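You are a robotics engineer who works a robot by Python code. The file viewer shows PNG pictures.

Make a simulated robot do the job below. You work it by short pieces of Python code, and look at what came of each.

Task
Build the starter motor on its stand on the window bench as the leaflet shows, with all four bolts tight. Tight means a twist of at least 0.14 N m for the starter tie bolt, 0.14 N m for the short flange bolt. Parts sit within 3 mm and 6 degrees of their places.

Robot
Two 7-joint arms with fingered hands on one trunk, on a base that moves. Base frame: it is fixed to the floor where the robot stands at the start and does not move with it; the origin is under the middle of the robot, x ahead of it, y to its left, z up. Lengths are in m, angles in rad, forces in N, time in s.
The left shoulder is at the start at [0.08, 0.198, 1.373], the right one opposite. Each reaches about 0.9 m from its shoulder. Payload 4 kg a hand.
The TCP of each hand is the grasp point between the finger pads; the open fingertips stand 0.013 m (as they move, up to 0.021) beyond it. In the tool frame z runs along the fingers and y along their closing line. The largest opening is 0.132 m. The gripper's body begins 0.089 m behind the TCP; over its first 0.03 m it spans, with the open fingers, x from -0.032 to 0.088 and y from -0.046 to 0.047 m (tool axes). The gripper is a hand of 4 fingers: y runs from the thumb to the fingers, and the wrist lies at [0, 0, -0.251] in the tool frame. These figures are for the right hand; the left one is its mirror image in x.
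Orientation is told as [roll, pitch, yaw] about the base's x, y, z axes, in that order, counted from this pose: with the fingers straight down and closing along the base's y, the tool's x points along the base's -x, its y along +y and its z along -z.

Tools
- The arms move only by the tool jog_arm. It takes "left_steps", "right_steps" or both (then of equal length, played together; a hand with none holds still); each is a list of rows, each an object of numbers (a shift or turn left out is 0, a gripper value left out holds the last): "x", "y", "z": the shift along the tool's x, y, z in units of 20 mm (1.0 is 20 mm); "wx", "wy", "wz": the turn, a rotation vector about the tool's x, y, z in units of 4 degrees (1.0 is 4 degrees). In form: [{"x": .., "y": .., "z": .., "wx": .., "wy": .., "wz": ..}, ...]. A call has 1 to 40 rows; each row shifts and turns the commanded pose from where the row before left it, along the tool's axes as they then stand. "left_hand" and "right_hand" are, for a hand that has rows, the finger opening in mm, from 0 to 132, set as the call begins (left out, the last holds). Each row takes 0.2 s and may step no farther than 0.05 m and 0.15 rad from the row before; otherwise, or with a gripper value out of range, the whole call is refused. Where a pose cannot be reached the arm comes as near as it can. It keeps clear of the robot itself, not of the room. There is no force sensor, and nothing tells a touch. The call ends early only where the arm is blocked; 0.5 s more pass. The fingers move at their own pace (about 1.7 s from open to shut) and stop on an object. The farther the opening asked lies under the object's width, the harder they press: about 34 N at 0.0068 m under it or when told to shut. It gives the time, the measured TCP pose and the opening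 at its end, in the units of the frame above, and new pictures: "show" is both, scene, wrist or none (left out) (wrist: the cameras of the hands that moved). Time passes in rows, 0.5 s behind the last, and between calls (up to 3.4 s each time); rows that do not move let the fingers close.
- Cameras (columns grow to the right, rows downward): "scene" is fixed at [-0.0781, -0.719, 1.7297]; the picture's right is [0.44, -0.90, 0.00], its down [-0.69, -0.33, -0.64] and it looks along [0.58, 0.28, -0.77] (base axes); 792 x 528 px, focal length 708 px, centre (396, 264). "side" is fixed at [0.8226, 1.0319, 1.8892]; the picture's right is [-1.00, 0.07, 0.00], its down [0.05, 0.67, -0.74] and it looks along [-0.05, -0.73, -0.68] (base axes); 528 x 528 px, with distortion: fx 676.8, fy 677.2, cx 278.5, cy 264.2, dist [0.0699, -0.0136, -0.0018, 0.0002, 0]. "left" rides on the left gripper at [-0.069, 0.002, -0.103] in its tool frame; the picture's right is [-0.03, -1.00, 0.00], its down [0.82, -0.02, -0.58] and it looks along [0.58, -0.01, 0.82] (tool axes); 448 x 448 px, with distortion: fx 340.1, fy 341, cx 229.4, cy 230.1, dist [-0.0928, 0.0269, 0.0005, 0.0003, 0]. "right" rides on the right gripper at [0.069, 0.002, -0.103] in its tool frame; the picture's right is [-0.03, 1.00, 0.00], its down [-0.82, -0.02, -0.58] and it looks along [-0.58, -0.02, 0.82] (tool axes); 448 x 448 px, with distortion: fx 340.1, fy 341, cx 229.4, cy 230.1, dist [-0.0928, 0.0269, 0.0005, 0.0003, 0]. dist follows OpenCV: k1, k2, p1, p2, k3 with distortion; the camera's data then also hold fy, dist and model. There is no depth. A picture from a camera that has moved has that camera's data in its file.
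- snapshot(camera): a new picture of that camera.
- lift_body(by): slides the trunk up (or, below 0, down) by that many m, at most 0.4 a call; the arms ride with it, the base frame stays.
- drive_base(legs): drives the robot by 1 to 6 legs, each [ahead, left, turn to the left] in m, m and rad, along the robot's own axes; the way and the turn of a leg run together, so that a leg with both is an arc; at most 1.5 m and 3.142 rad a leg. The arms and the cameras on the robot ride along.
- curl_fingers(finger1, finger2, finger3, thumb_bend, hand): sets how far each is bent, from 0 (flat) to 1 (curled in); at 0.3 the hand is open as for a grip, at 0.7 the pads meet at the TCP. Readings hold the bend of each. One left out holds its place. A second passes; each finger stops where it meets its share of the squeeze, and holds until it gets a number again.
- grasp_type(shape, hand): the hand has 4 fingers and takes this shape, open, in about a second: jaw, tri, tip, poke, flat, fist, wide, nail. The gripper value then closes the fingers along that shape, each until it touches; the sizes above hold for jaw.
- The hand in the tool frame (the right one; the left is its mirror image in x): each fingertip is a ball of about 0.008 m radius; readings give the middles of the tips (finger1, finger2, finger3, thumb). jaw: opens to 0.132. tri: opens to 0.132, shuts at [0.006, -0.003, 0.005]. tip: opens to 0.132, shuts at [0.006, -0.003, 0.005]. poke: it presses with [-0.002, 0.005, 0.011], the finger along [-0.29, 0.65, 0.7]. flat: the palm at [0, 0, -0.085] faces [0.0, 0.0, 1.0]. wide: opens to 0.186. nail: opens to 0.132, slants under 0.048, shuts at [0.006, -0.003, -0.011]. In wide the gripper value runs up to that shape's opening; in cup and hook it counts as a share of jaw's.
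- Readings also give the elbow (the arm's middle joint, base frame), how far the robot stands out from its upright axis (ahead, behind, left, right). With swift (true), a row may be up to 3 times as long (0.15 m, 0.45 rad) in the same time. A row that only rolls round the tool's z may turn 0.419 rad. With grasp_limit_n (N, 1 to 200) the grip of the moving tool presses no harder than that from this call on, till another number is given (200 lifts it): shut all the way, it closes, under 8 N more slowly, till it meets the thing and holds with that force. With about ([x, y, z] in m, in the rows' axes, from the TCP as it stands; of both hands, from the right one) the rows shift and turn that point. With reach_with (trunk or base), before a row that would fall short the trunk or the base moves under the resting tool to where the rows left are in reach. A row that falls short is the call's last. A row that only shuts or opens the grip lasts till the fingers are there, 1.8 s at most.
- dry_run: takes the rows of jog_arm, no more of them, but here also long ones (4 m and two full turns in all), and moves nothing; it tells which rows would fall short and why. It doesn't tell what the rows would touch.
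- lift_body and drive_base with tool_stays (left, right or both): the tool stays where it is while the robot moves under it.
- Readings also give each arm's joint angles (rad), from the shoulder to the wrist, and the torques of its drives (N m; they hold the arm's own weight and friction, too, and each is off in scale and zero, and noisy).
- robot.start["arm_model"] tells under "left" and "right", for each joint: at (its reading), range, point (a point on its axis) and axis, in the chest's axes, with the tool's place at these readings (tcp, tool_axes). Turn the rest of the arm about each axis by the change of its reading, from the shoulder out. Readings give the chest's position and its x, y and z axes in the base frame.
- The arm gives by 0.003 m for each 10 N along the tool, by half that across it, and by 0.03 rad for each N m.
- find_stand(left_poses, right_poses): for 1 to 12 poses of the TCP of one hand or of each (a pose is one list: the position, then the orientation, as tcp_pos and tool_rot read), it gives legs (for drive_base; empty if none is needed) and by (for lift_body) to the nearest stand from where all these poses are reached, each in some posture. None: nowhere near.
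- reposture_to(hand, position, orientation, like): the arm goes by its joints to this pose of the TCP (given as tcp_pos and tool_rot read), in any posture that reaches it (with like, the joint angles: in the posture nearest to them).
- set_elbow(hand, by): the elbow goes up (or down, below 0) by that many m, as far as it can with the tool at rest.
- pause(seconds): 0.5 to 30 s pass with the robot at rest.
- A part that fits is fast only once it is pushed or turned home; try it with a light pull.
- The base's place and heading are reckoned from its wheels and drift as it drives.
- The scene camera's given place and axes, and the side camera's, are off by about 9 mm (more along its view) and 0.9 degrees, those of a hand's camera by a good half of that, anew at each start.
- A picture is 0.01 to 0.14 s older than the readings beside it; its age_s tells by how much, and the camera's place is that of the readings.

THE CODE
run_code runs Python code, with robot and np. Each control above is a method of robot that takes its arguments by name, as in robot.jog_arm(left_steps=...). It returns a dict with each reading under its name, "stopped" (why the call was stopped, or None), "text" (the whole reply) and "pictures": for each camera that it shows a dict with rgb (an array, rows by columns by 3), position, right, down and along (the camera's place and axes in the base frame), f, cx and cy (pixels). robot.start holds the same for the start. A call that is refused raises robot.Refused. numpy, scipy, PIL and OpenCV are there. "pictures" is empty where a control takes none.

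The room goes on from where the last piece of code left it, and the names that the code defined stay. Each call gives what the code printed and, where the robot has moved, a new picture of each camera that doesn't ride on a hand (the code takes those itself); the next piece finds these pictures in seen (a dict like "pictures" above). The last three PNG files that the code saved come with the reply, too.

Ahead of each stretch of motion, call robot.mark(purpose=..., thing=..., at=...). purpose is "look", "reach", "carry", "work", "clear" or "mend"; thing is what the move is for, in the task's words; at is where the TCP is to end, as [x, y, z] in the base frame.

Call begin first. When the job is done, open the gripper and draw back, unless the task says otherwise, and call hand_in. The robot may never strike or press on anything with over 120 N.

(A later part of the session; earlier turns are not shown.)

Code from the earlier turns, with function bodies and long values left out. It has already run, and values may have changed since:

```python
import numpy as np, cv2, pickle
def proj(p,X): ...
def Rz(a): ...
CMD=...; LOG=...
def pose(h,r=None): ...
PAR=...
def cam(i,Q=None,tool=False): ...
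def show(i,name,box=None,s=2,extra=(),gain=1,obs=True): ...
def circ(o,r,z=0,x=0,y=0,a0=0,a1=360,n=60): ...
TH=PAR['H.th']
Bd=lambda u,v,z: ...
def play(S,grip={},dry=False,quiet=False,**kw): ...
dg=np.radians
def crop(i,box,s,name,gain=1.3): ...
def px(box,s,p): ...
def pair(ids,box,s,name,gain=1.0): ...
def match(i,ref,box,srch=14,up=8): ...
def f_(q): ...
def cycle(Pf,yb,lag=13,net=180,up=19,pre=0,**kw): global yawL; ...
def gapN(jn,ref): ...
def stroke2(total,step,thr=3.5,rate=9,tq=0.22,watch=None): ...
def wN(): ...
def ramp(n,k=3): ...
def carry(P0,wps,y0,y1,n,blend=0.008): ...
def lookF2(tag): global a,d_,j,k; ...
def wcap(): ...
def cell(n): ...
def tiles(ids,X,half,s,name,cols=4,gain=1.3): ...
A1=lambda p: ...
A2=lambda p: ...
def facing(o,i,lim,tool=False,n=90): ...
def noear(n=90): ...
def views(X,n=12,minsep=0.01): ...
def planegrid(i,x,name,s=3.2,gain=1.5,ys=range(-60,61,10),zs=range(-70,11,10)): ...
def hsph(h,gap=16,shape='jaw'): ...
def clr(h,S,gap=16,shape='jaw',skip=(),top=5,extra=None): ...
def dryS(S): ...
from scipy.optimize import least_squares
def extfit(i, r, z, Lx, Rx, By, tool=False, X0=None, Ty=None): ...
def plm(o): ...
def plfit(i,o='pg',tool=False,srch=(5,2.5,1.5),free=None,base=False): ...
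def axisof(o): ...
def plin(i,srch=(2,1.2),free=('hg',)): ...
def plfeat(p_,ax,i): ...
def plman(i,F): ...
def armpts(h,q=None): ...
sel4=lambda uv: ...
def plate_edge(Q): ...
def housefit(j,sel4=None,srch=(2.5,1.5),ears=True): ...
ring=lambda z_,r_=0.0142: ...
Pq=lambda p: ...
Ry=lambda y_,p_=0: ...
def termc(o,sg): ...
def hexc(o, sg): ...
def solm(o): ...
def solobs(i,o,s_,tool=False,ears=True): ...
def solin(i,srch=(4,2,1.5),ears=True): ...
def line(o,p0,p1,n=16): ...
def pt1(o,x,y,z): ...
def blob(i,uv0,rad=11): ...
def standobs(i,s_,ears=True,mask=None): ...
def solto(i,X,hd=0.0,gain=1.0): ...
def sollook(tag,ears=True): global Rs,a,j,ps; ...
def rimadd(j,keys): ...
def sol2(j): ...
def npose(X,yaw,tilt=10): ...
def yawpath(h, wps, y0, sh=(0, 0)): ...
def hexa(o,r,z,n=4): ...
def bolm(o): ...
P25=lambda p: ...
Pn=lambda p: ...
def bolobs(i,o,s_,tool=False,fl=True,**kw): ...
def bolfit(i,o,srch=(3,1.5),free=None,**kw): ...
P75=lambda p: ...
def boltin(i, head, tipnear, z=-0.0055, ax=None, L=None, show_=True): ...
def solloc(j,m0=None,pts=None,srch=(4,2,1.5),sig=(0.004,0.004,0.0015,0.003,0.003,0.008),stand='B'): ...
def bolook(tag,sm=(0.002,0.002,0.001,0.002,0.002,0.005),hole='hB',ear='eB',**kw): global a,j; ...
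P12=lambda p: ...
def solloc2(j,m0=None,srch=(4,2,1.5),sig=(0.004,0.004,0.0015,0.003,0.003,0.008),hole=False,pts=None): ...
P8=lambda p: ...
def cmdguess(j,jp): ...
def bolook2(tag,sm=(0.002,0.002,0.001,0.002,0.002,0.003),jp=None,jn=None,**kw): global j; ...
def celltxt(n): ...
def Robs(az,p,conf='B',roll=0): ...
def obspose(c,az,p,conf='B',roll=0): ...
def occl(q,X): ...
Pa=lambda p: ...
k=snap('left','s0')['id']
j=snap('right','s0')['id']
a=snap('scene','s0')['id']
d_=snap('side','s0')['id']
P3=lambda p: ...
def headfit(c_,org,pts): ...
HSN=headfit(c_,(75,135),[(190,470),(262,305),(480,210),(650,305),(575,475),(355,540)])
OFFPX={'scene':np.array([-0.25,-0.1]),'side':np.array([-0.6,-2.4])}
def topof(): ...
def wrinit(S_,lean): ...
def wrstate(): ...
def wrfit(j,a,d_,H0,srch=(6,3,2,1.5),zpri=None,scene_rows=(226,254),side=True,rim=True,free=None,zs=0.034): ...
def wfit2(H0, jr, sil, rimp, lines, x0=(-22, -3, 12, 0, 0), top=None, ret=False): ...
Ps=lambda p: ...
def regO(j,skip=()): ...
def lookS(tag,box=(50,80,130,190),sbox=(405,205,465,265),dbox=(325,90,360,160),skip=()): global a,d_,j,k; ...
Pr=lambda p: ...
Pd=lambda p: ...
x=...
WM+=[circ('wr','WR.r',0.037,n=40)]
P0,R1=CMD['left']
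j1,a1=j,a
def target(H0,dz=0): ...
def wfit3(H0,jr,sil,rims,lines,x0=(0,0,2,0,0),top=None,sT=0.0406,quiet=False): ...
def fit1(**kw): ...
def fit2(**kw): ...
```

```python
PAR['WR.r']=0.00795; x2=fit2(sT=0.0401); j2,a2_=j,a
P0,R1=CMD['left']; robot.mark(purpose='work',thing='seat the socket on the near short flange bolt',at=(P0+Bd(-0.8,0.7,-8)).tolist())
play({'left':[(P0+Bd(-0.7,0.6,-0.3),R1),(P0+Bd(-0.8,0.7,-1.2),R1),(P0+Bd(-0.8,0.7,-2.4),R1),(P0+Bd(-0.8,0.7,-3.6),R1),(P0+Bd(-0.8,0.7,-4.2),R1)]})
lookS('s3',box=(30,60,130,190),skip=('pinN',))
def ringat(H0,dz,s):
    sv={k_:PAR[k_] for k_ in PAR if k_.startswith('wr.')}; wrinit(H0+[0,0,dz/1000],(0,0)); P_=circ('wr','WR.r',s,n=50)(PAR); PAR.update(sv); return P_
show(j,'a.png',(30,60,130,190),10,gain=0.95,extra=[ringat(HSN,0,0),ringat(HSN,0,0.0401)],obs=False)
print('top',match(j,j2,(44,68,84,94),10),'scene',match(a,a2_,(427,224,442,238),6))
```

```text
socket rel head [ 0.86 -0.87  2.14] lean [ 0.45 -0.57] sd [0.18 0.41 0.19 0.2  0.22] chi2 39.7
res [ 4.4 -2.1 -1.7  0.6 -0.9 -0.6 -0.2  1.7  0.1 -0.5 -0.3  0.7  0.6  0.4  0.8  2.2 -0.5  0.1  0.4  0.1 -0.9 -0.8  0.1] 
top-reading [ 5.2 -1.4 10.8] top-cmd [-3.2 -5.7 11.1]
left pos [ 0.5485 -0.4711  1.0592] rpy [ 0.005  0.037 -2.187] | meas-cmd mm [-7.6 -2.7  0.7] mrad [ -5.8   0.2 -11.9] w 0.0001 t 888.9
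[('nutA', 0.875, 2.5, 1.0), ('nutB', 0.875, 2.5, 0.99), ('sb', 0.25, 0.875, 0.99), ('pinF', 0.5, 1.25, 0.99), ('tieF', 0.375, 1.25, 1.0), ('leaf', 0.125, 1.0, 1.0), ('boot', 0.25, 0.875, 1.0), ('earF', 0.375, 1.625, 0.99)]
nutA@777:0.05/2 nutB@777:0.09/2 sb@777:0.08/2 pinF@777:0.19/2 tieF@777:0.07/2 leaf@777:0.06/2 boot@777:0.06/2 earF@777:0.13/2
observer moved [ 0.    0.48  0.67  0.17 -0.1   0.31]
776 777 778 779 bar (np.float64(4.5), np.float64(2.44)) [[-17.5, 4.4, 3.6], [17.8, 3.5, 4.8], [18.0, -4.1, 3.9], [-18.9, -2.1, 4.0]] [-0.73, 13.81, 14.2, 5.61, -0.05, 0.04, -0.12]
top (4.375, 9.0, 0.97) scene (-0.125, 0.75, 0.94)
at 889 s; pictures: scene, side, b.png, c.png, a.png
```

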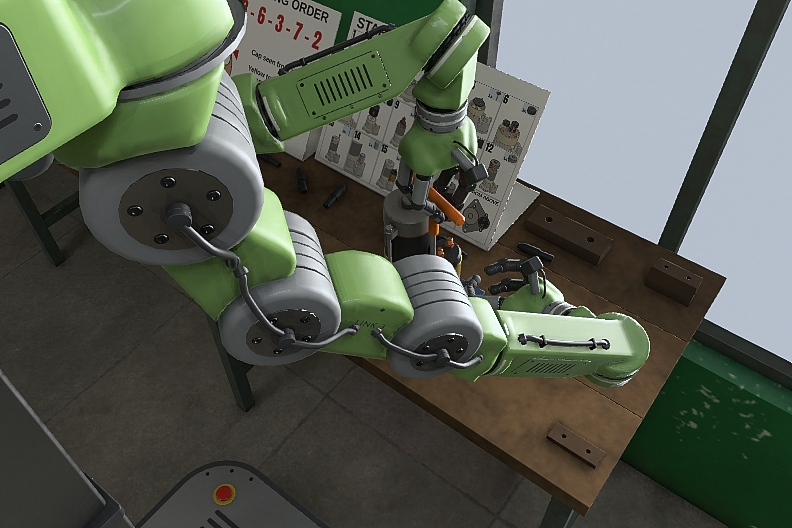

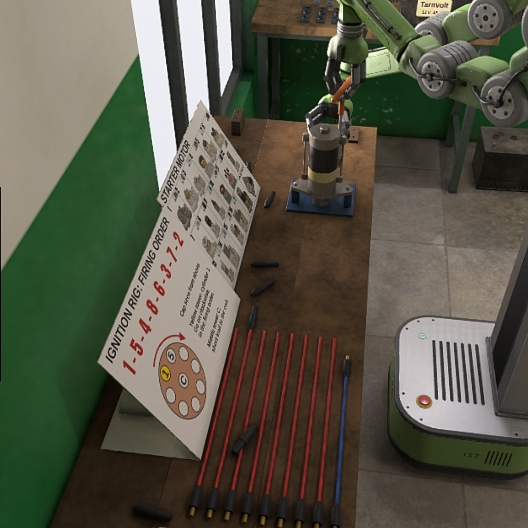

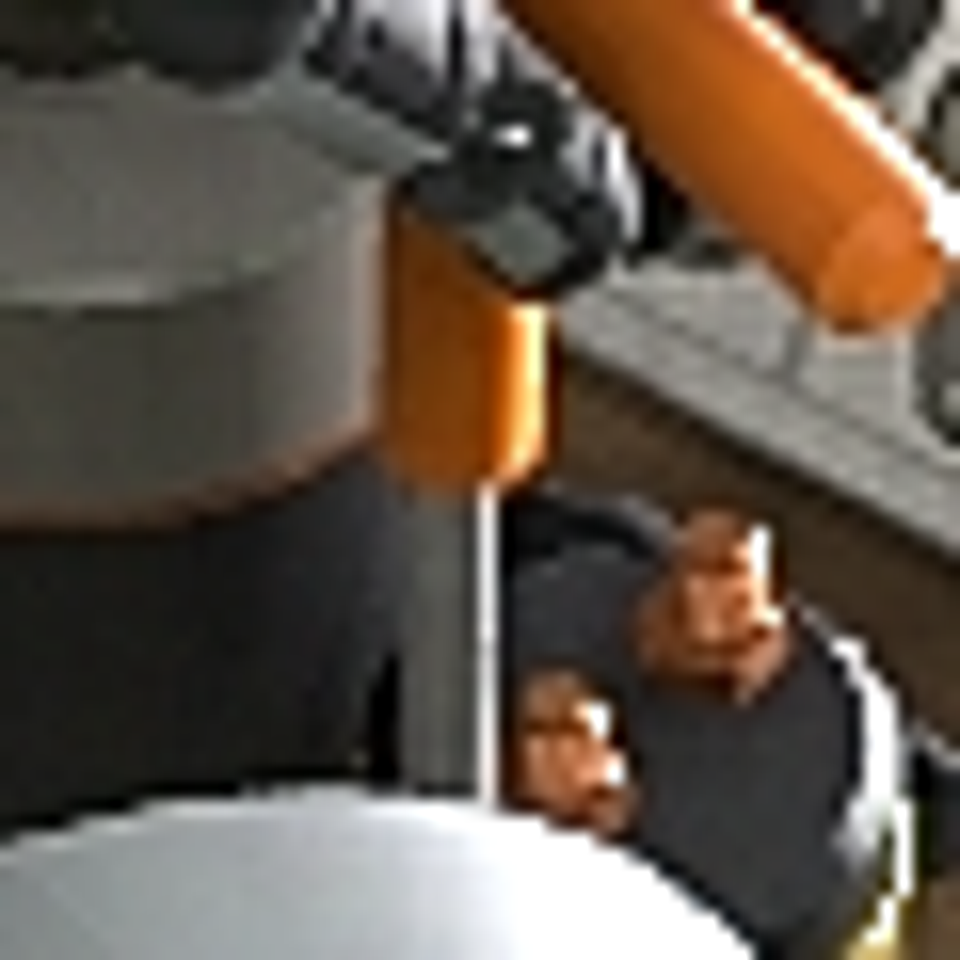

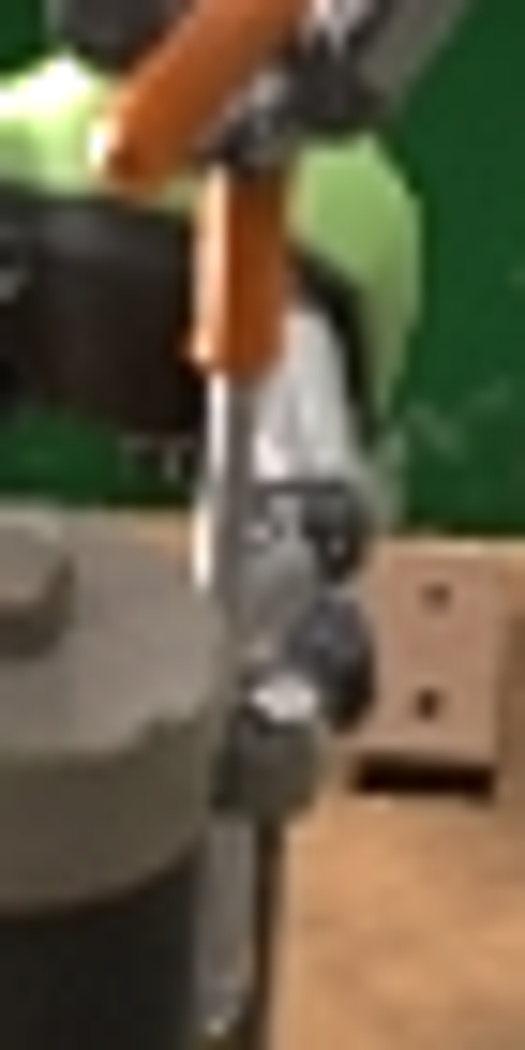

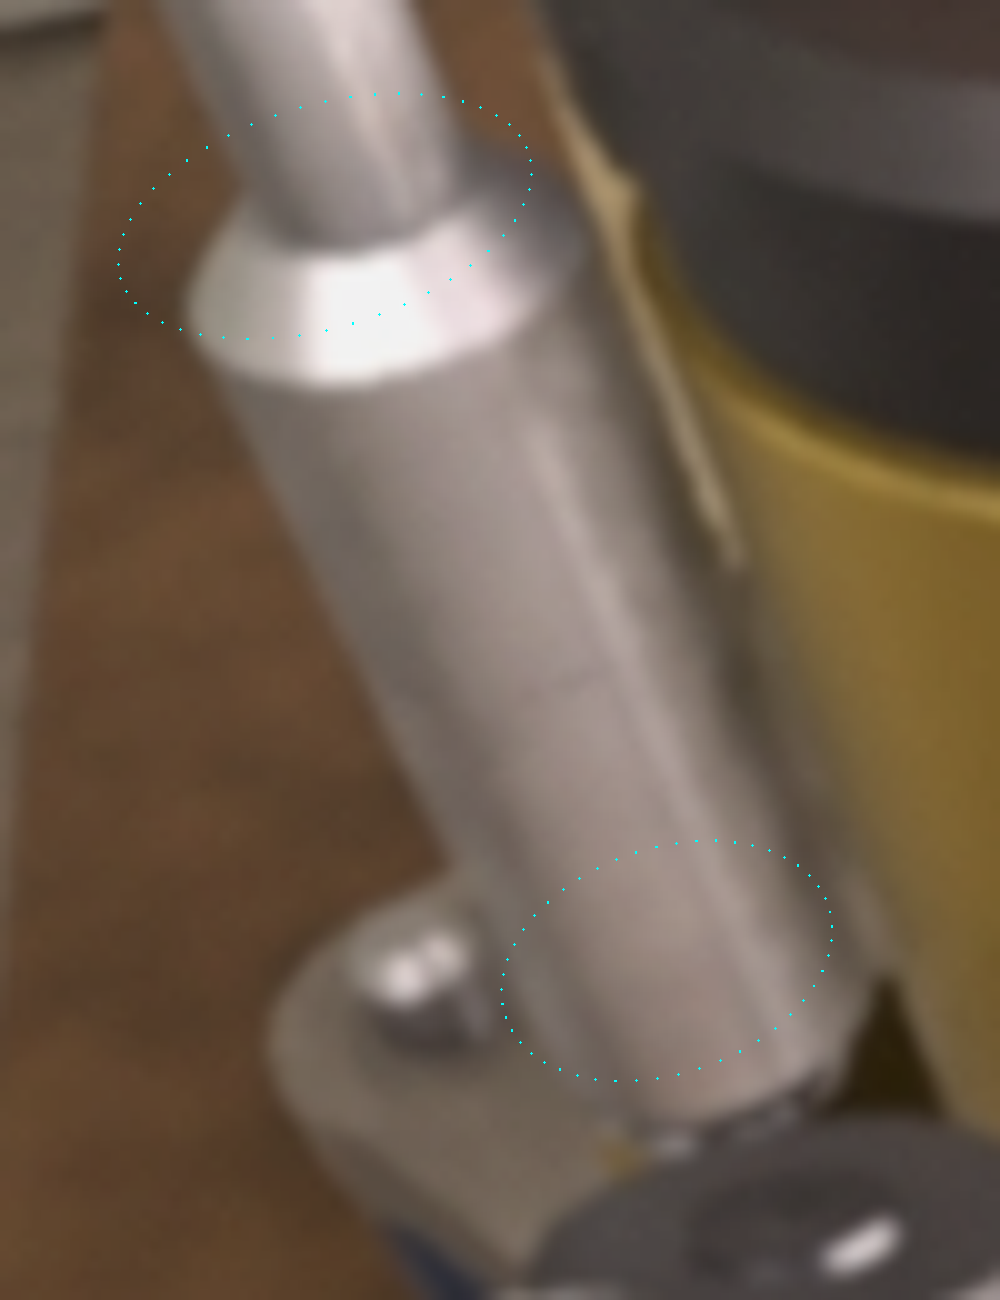

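```python
j3,a3=j,a
x3=wfit3(HSN,j,[(-1,Pr((215,385))),(-1,Pr((330,615))),(-1,Pr((455,860))),(1,Pr((600,255)))],[(0,Pr(p),0.5) for p in ((690,1120),(760,1098),(815,1065),(868,990))]+[(1,Pr(p),0.3) for p in ((190,325),(250,376),(330,386),(430,367),(520,318),(583,250))],
 [(a,0.124,Ps((464,442)),True,1),(a,0.08,Ps((450,760)),False,1),(a,0.15,Ps((467,320)),False,1),(d_,0.124,Pd((238,358)),True,0.5),(d_,0.15,Pd((247,210)),False,0.5)],top=(CMD['left'][0]+Bd(-2,-5,11),(2,2,1)),sT=0.0401)
show(j,'a.png',(70,130,130,190),16,gain=1.2,extra=WM,obs=False); crop(j2,(70,130,130,190),16,'b.png',1.2); pair([772,776],(150,20,300,330),3,'c.png',1.2)
```

```text
socket rel head [ 1.55 -1.24 -1.44] lean [ 0.31 -0.32] sd [0.15 0.32 0.18 0.19 0.19] chi2 23.4
res [-0.7 -0.4 -0.7  3.1 -1.4 -0.3  0.   0.6  2.2  0.3 -0.4 -0.4  1.   0.5  0.5  0.6  1.5 -0.4 -0.3  0.3 -0.4 -0.1 -0.4  0.8] 
top-reading [ 4.8 -1.7 11.1] top-cmd [-2.2 -5.9 11.8]
at 889 s; pictures: a.png, b.png, c.png
```

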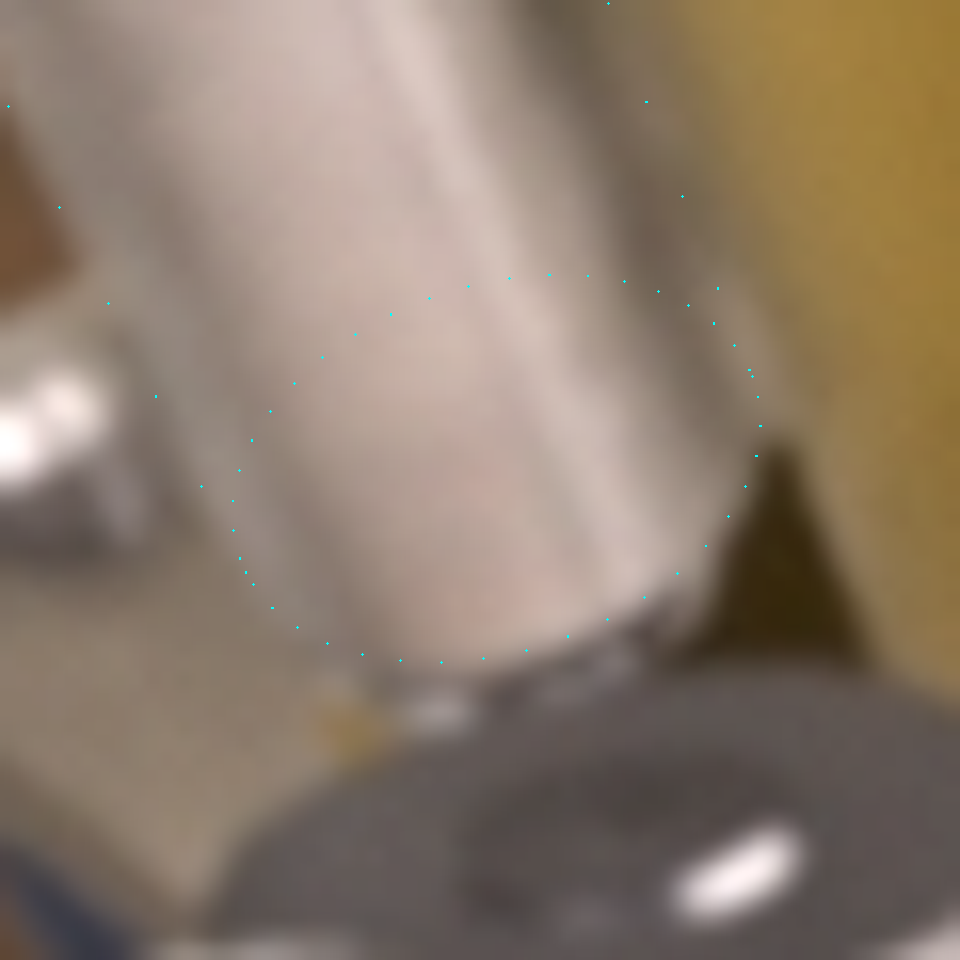

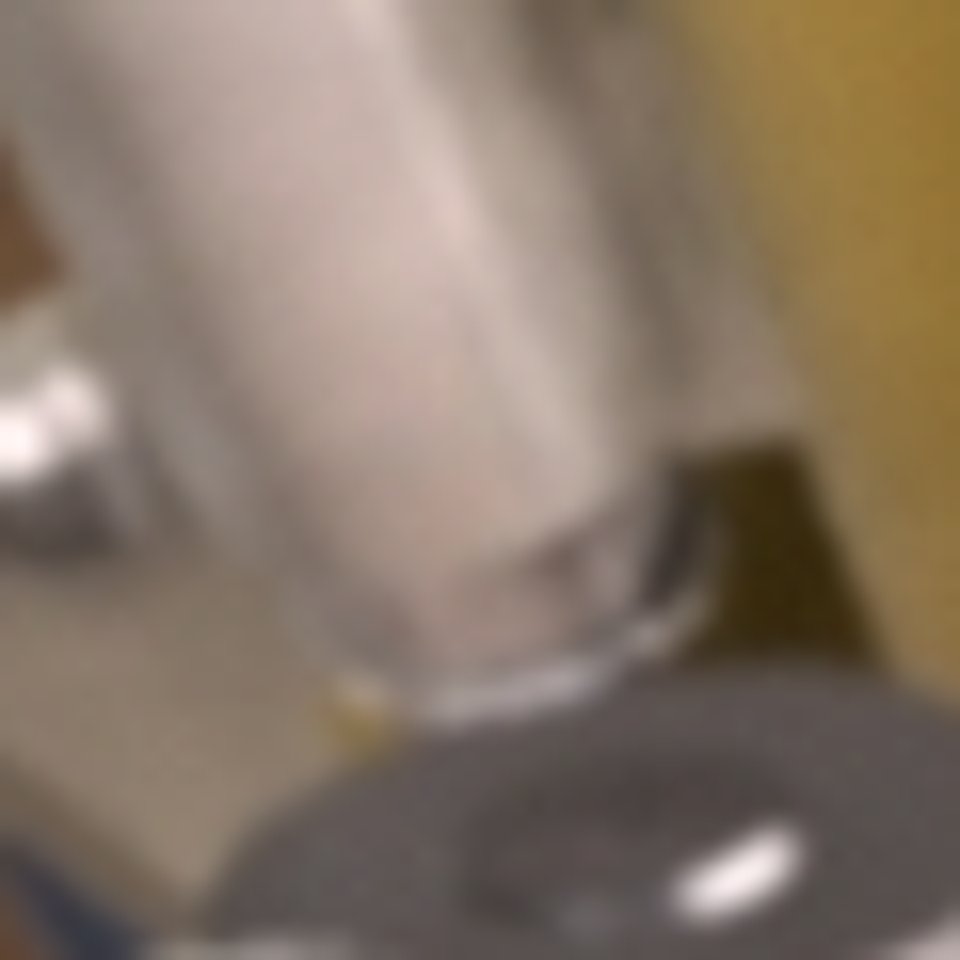

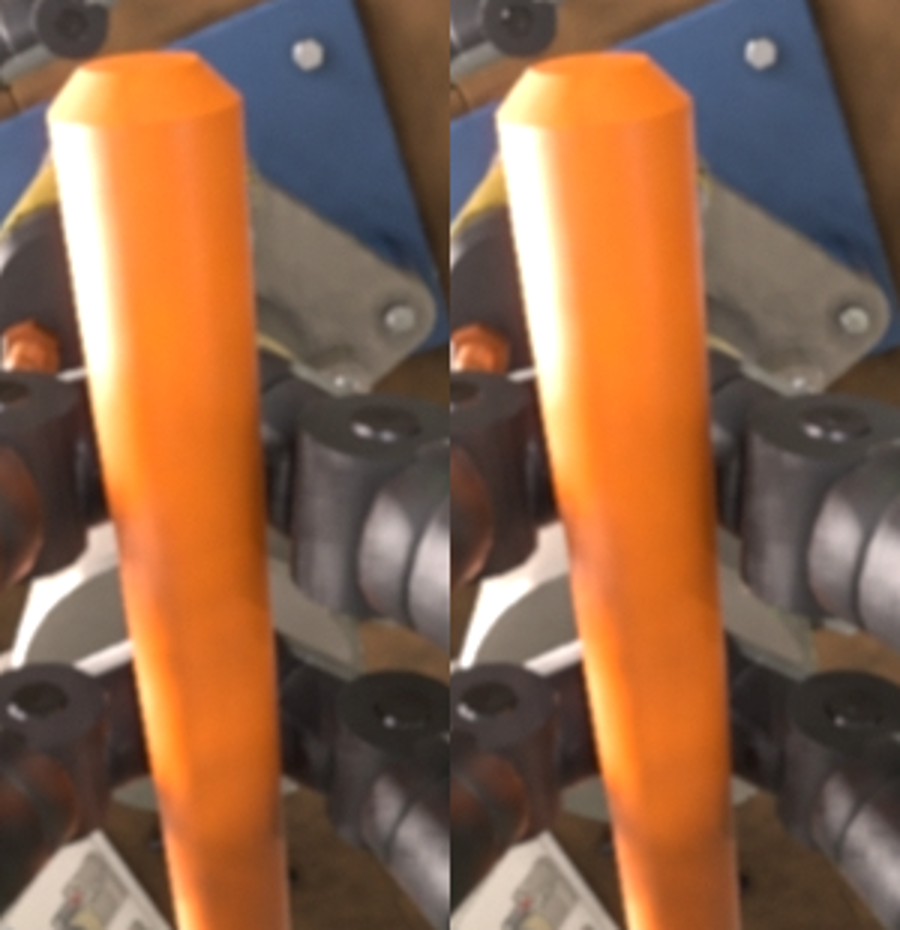

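```python
P0,R1=CMD['left']
play({'left':[(P0+Bd(-0.6,0.8,0.1),R1),(P0+Bd(-1.3,1.8,0.1),R1),(P0+Bd(-1.6,2.3,0),R1)]})
lookS('s4',box=(30,60,130,190),skip=('pinN',))
show(j,'a.png',(30,60,130,190),10,gain=0.95,extra=[ringat(HSN,0,0),ringat(HSN,0,0.0401)],obs=False)
print('top',match(j,j3,(49,76,89,102),10),'scene',match(a,a3,(427,225,442,239),6),'bar',match(k,776,(160,30,240,70),5))
```

```text
left pos [ 0.5466 -0.4683  1.0595] rpy [ 0.001  0.036 -2.185] | meas-cmd mm [-8.5 -2.5  1. ] mrad [-4.3  4.1 -9.7] w 0.0001 t 889.8
[('nutA', 0.375, 2.375, 1.0), ('nutB', 0.375, 2.375, 0.99), ('sb', 0.125, 0.875, 0.99), ('pinF', 0.25, 1.125, 1.0), ('tieF', 0.25, 1.125, 1.0), ('leaf', 0.125, 1.0, 1.0), ('boot', 0.125, 1.0, 1.0), ('earF', 0.125, 1.5, 0.99)]
nutA@781:0.06/2 nutB@781:0.06/2 sb@781:0.08/2 pinF@781:0.05/2 tieF@781:0.12/2 leaf@781:0.11/2 boot@781:0.05/2 earF@781:0.08/2
observer moved [0.15 0.45 0.59 0.34 0.13 0.47]
780 781 782 783 bar (np.float64(4.4), np.float64(2.41)) [[-17.5, 4.4, 3.6], [17.8, 3.5, 4.8], [18.0, -4.1, 3.9], [-18.9, -2.1, 4.0]] [-1.05, 13.96, 14.63, 6.19, -0.07, -0.03, 0.0]
top (-2.25, -1.5, 0.98) scene (-1.625, 0.0, 0.83) bar (0.125, -0.125, 0.99)
at 890 s; pictures: scene, side, b.png, c.png, a.png
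```

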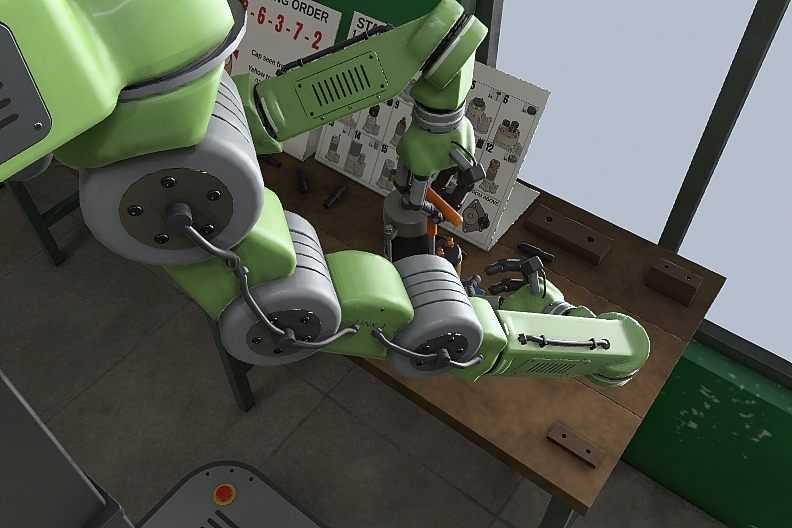

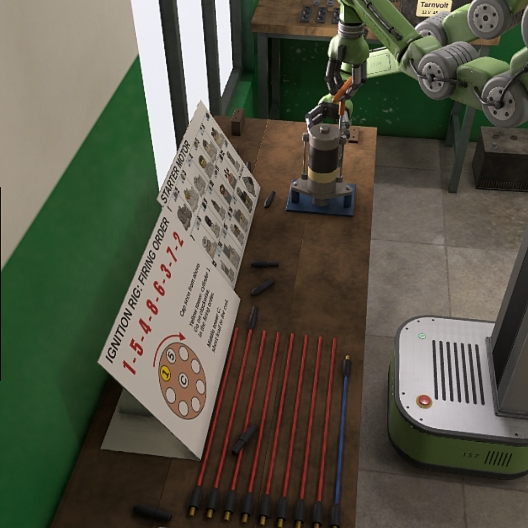

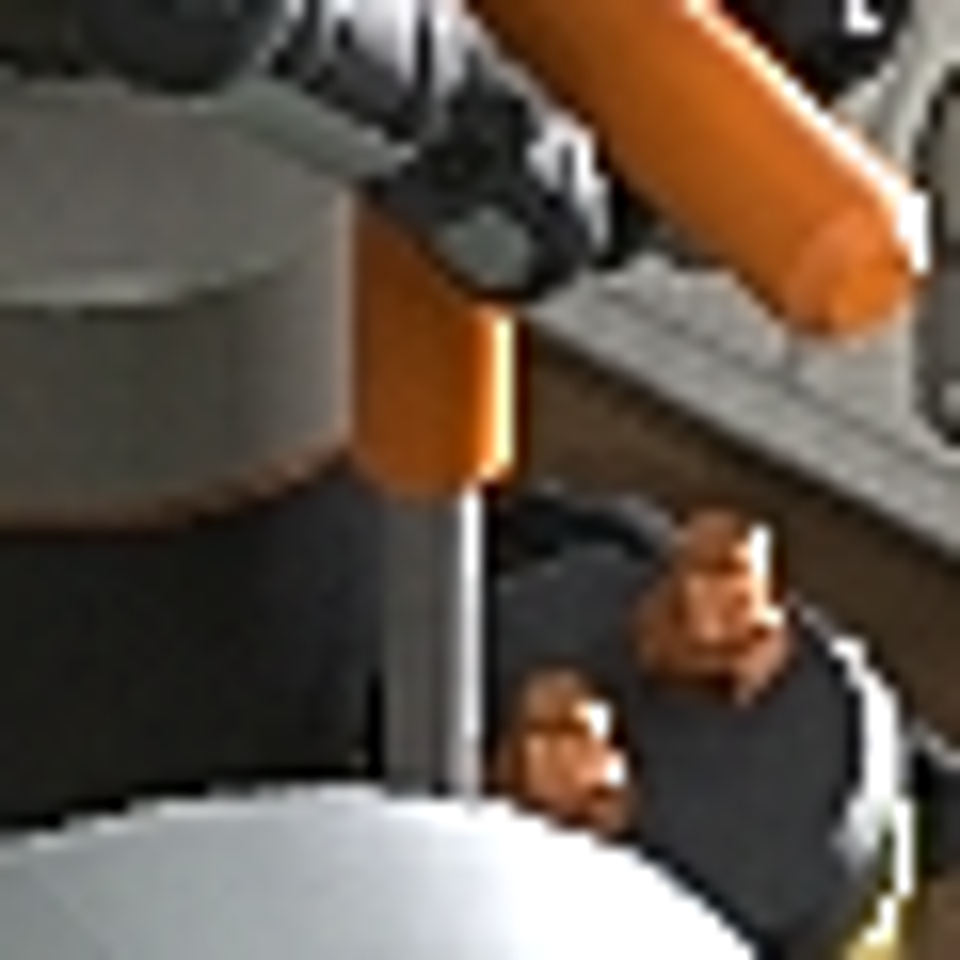

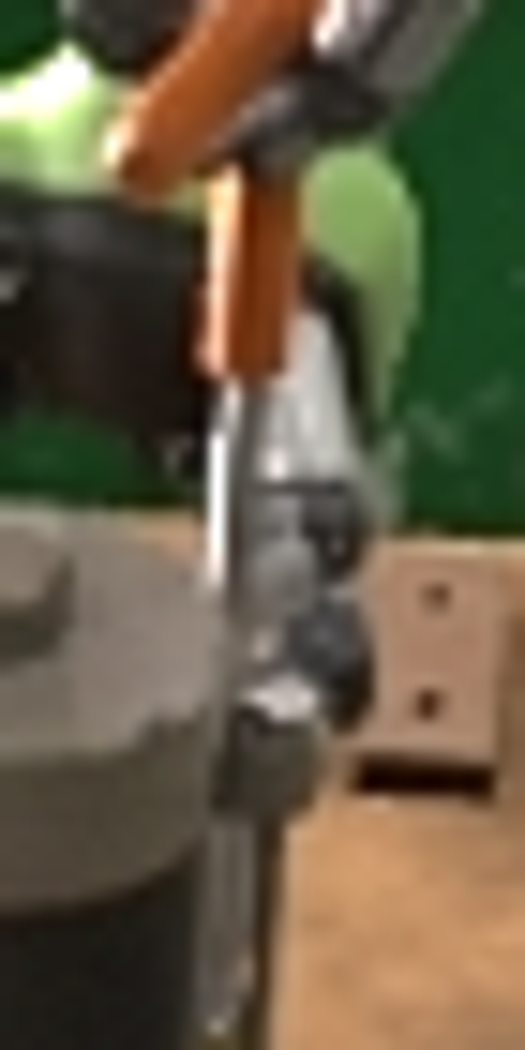

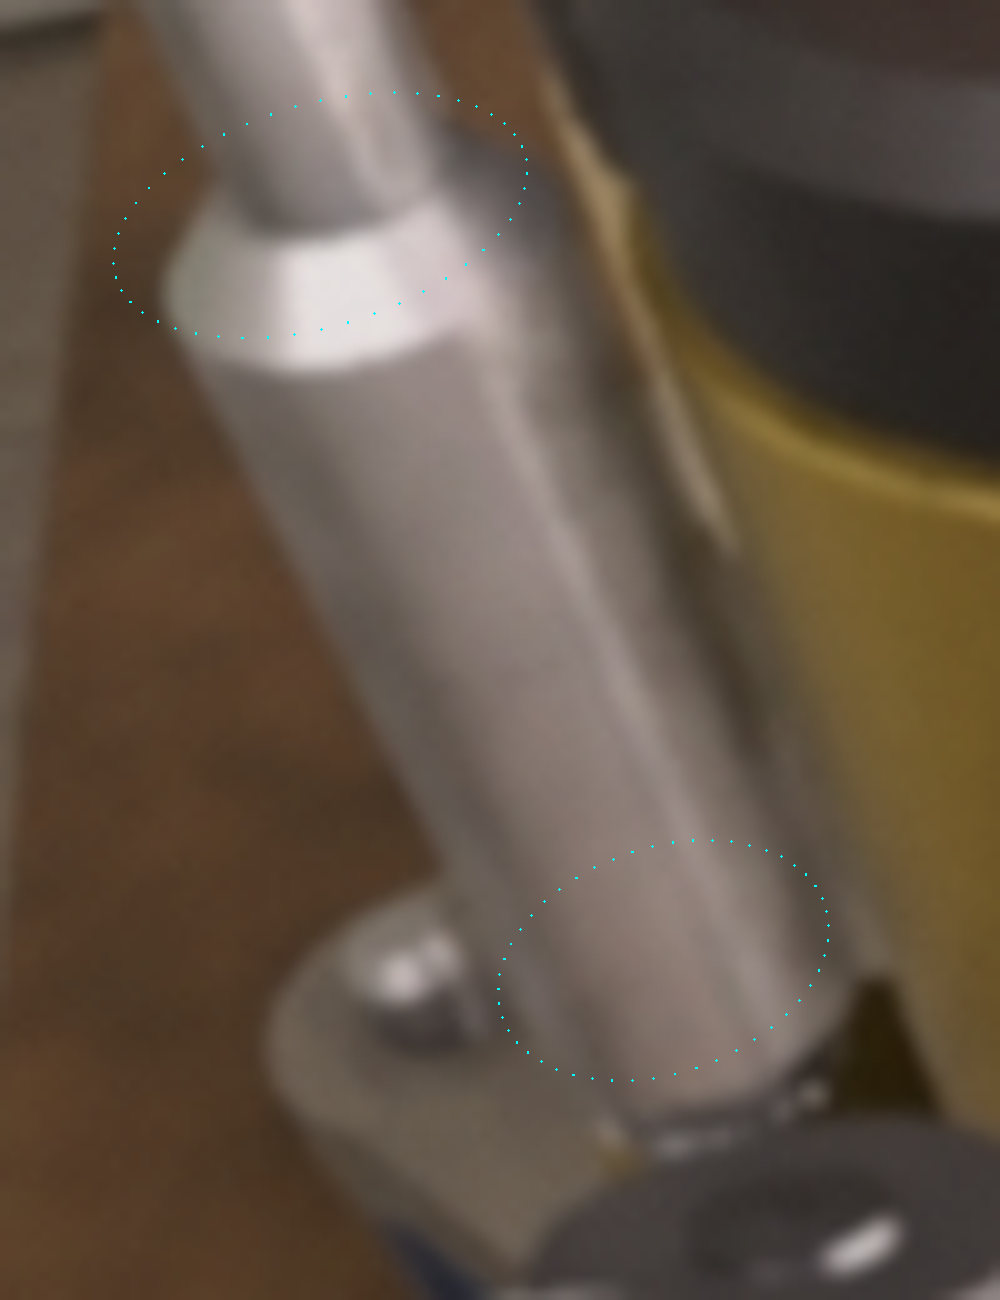

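```python
P0,R1=CMD['left']; j4,a4=j,a
play({'left':[(P0+Bd(0.2,-0.3,-0.8),R1),(P0+Bd(0.5,-0.6,-2.0),R1),(P0+Bd(0.6,-0.8,-3.2),R1),(P0+Bd(0.6,-0.8,-4.0),R1)]})
lookS('s5',box=(30,60,130,190),skip=('pinN',))
show(j,'a.png',(30,60,130,190),10,gain=0.95,extra=[ringat(HSN,-5.4,0),ringat(HSN,-5.4,0.0401)],obs=False)
print('top',match(j,j4,(47,75,87,101),12),'scene',match(a,a4,(427,225,442,239),6),'bar',match(k,776,(160,30,240,70),12))
```

```text
left pos [ 0.5473 -0.4698  1.0551] rpy [ 0.004  0.038 -2.186] | meas-cmd mm [-8.2 -3.   0.6] mrad [ -4.4   0.5 -10.9] w 0.0001 t 891.1
[('nutA', 0.75, 2.5, 1.0), ('nutB', 0.75, 2.5, 0.99), ('sb', 0.25, 1.0, 0.99), ('pinF', 0.375, 1.25, 0.99), ('tieF', 0.375, 1.25, 1.0), ('leaf', 0.125, 1.0, 1.0), ('boot', 0.375, 1.125, 1.0), ('earF', 0.375, 1.5, 0.99)]
nutA@785:0.08/2 nutB@785:0.05/2 sb@785:0.06/2 pinF@785:0.08/2 tieF@785:0.08/2 leaf@785:0.06/2 boot@785:0.06/2 earF@785:0.09/2
observer moved [ 0.05  0.57  0.6   0.47 -0.05  0.03]
784 785 786 787 bar (np.float64(3.7), np.float64(0.62)) [[-17.8, 5.3, 4.9], [17.8, 3.5, 4.8], [18.0, -4.1, 3.9], [-18.4, -2.8, 5.3]] [-0.44, 13.33, 13.29, 5.92, 0.09, -0.16, 0.01]
top (-5.5, 3.125, 0.97) scene (1.0, 2.125, 0.84) bar (3.375, -12.0, 0.56)
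at 891 s; pictures: scene, side, b.png, c.png, a.png
```

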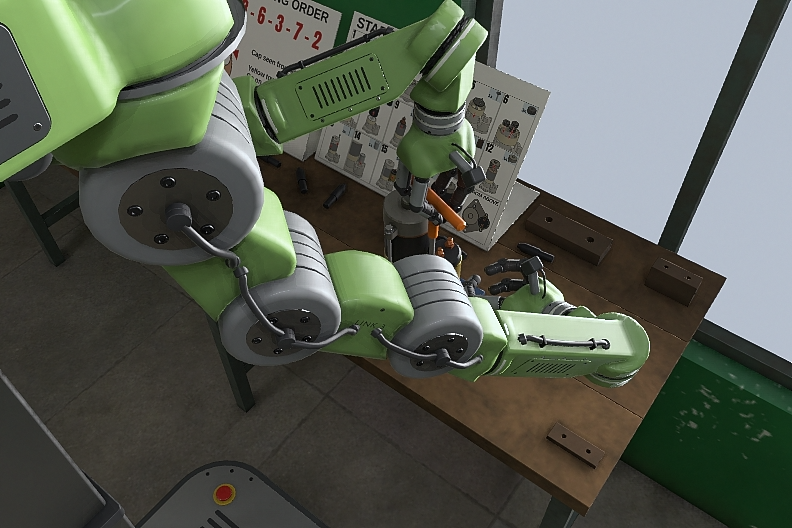

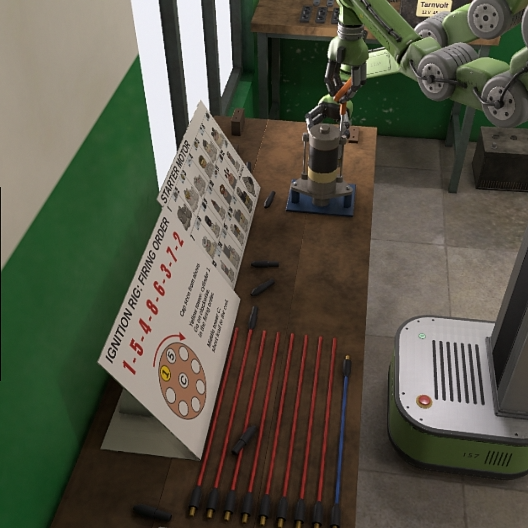

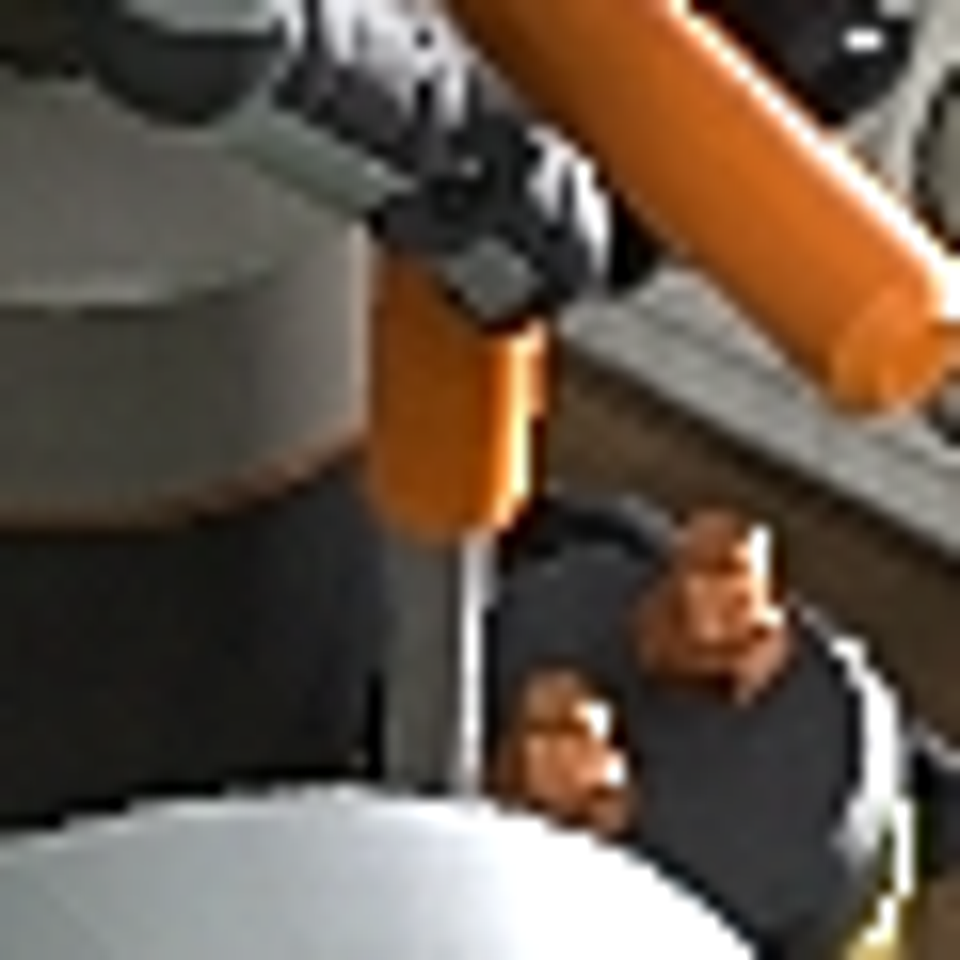

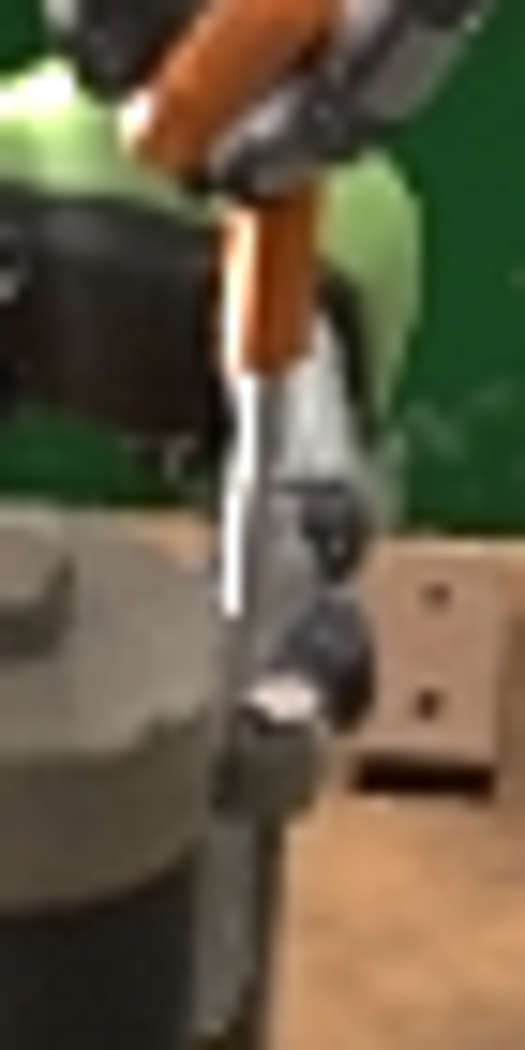

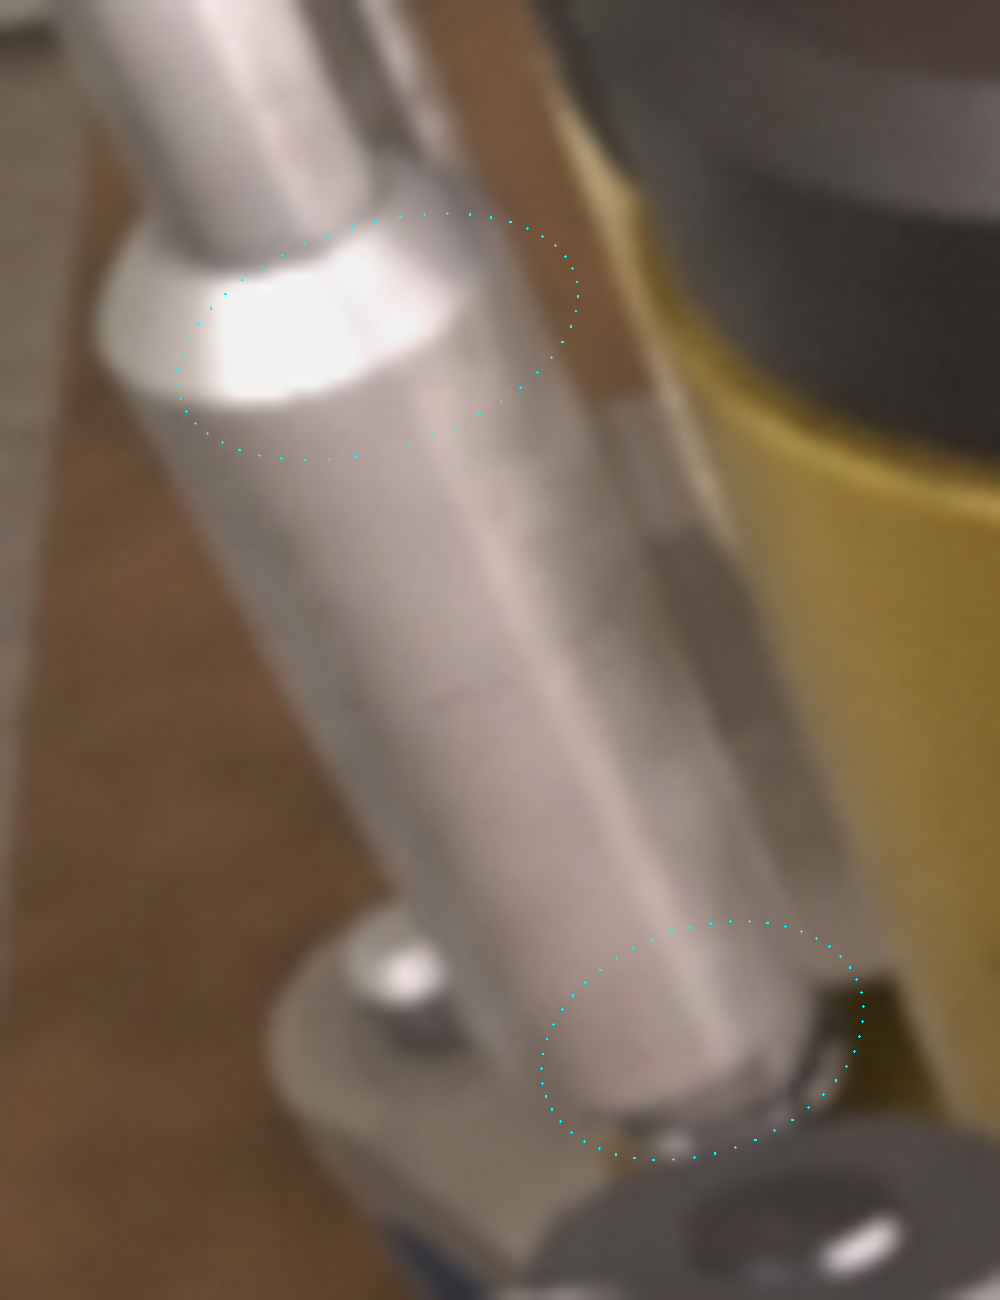

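```python
j5,a5=j,a
def fit5(**kw): return wfit3(HSN,j5,[(-1,Pr((135,420))),(-1,Pr((260,650))),(-1,Pr((390,885))),(1,Pr((520,290))),(1,Pr((585,420))),(1,Pr((700,680))),(1,Pr((790,890)))],[(0,Pr(p),0.5) for p in ((610,1110),(690,1092),(760,1050),(808,990))]+[(1,Pr(p),0.3) for p in ((97,330),(160,392),(250,406),(350,385),(440,330),(492,255))],
 [(a5,0.124,Ps((452,490)),True,1),(a5,0.08,Ps((433,760)),False,1),(a5,0.15,Ps((462,360)),False,1),(787,0.124,Pd((266,355)),True,0.5),(787,0.15,Pd((276,225)),False,0.5)],top=(CMD['left'][0]+Bd(-5,-10,15),(8,8,8)),sT=0.0401,**kw)
x5=fit5()
def fit4(**kw): return wfit3(HSN,j4,[(-1,Pr((190,365))),(-1,Pr((310,600))),(-1,Pr((440,855))),(1,Pr((575,250)))],[(0,Pr(p),0.5) for p in ((680,1112),(750,1092),(810,1050),(852,990))]+[(1,Pr(p),0.3) for p in ((165,305),(225,358),(305,371),(400,354),(465,325))],
 [(a4,0.124,Ps((437,445)),True,1),(a4,0.08,Ps((434,760)),False,1),(a4,0.15,Ps((437,330)),False,1),(783,0.124,Pd((246,362)),True,0.5),(783,0.15,Pd((258,210)),False,0.5)],top=(LOG[780]['cmd'][0]+Bd(-2.2,-5.9,11.5),(2,2,1)),sT=0.0401,**kw)
x4=fit4(quiet=True); x5=fit5(quiet=True)
show(j,'a.png',(70,130,130,190),16,gain=1.2,extra=WM+[hexa('bn',0.00577,0)],obs=False); pair([776,784],(0,0,448,448),2,'c.png',1.1)
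```

```text
socket rel head [-1.49  0.36 -1.48] lean [-0.34 -2.05] sd [0.11 0.32 0.17 0.15 0.18] chi2 32.1
res [-0.4  0.6  1.3  3.2  0.3 -0.8 -0.6 -0.1  0.2 -0.  -1.1  2.7  2.1 -0.1 -1.   0.1  1.2  0.1  1.2  1.1 -0.1 -0.2  0.4 -0.3 -0.2 -0.2  0.1] 
top-reading [ 1.1 -6.9 15. ] top-cmd [ -6.4 -11.5  15.6]
socket rel head [ 1.11 -0.8  -1.41] lean [-0.01  0.4 ] sd [0.16 0.31 0.18 0.21 0.19] chi2 39.2
socket rel head [-1.49  0.36 -1.48] lean [-0.34 -2.05] sd [0.11 0.32 0.17 0.15 0.18] chi2 32.1
at 891 s; pictures: a.png, c.png
```

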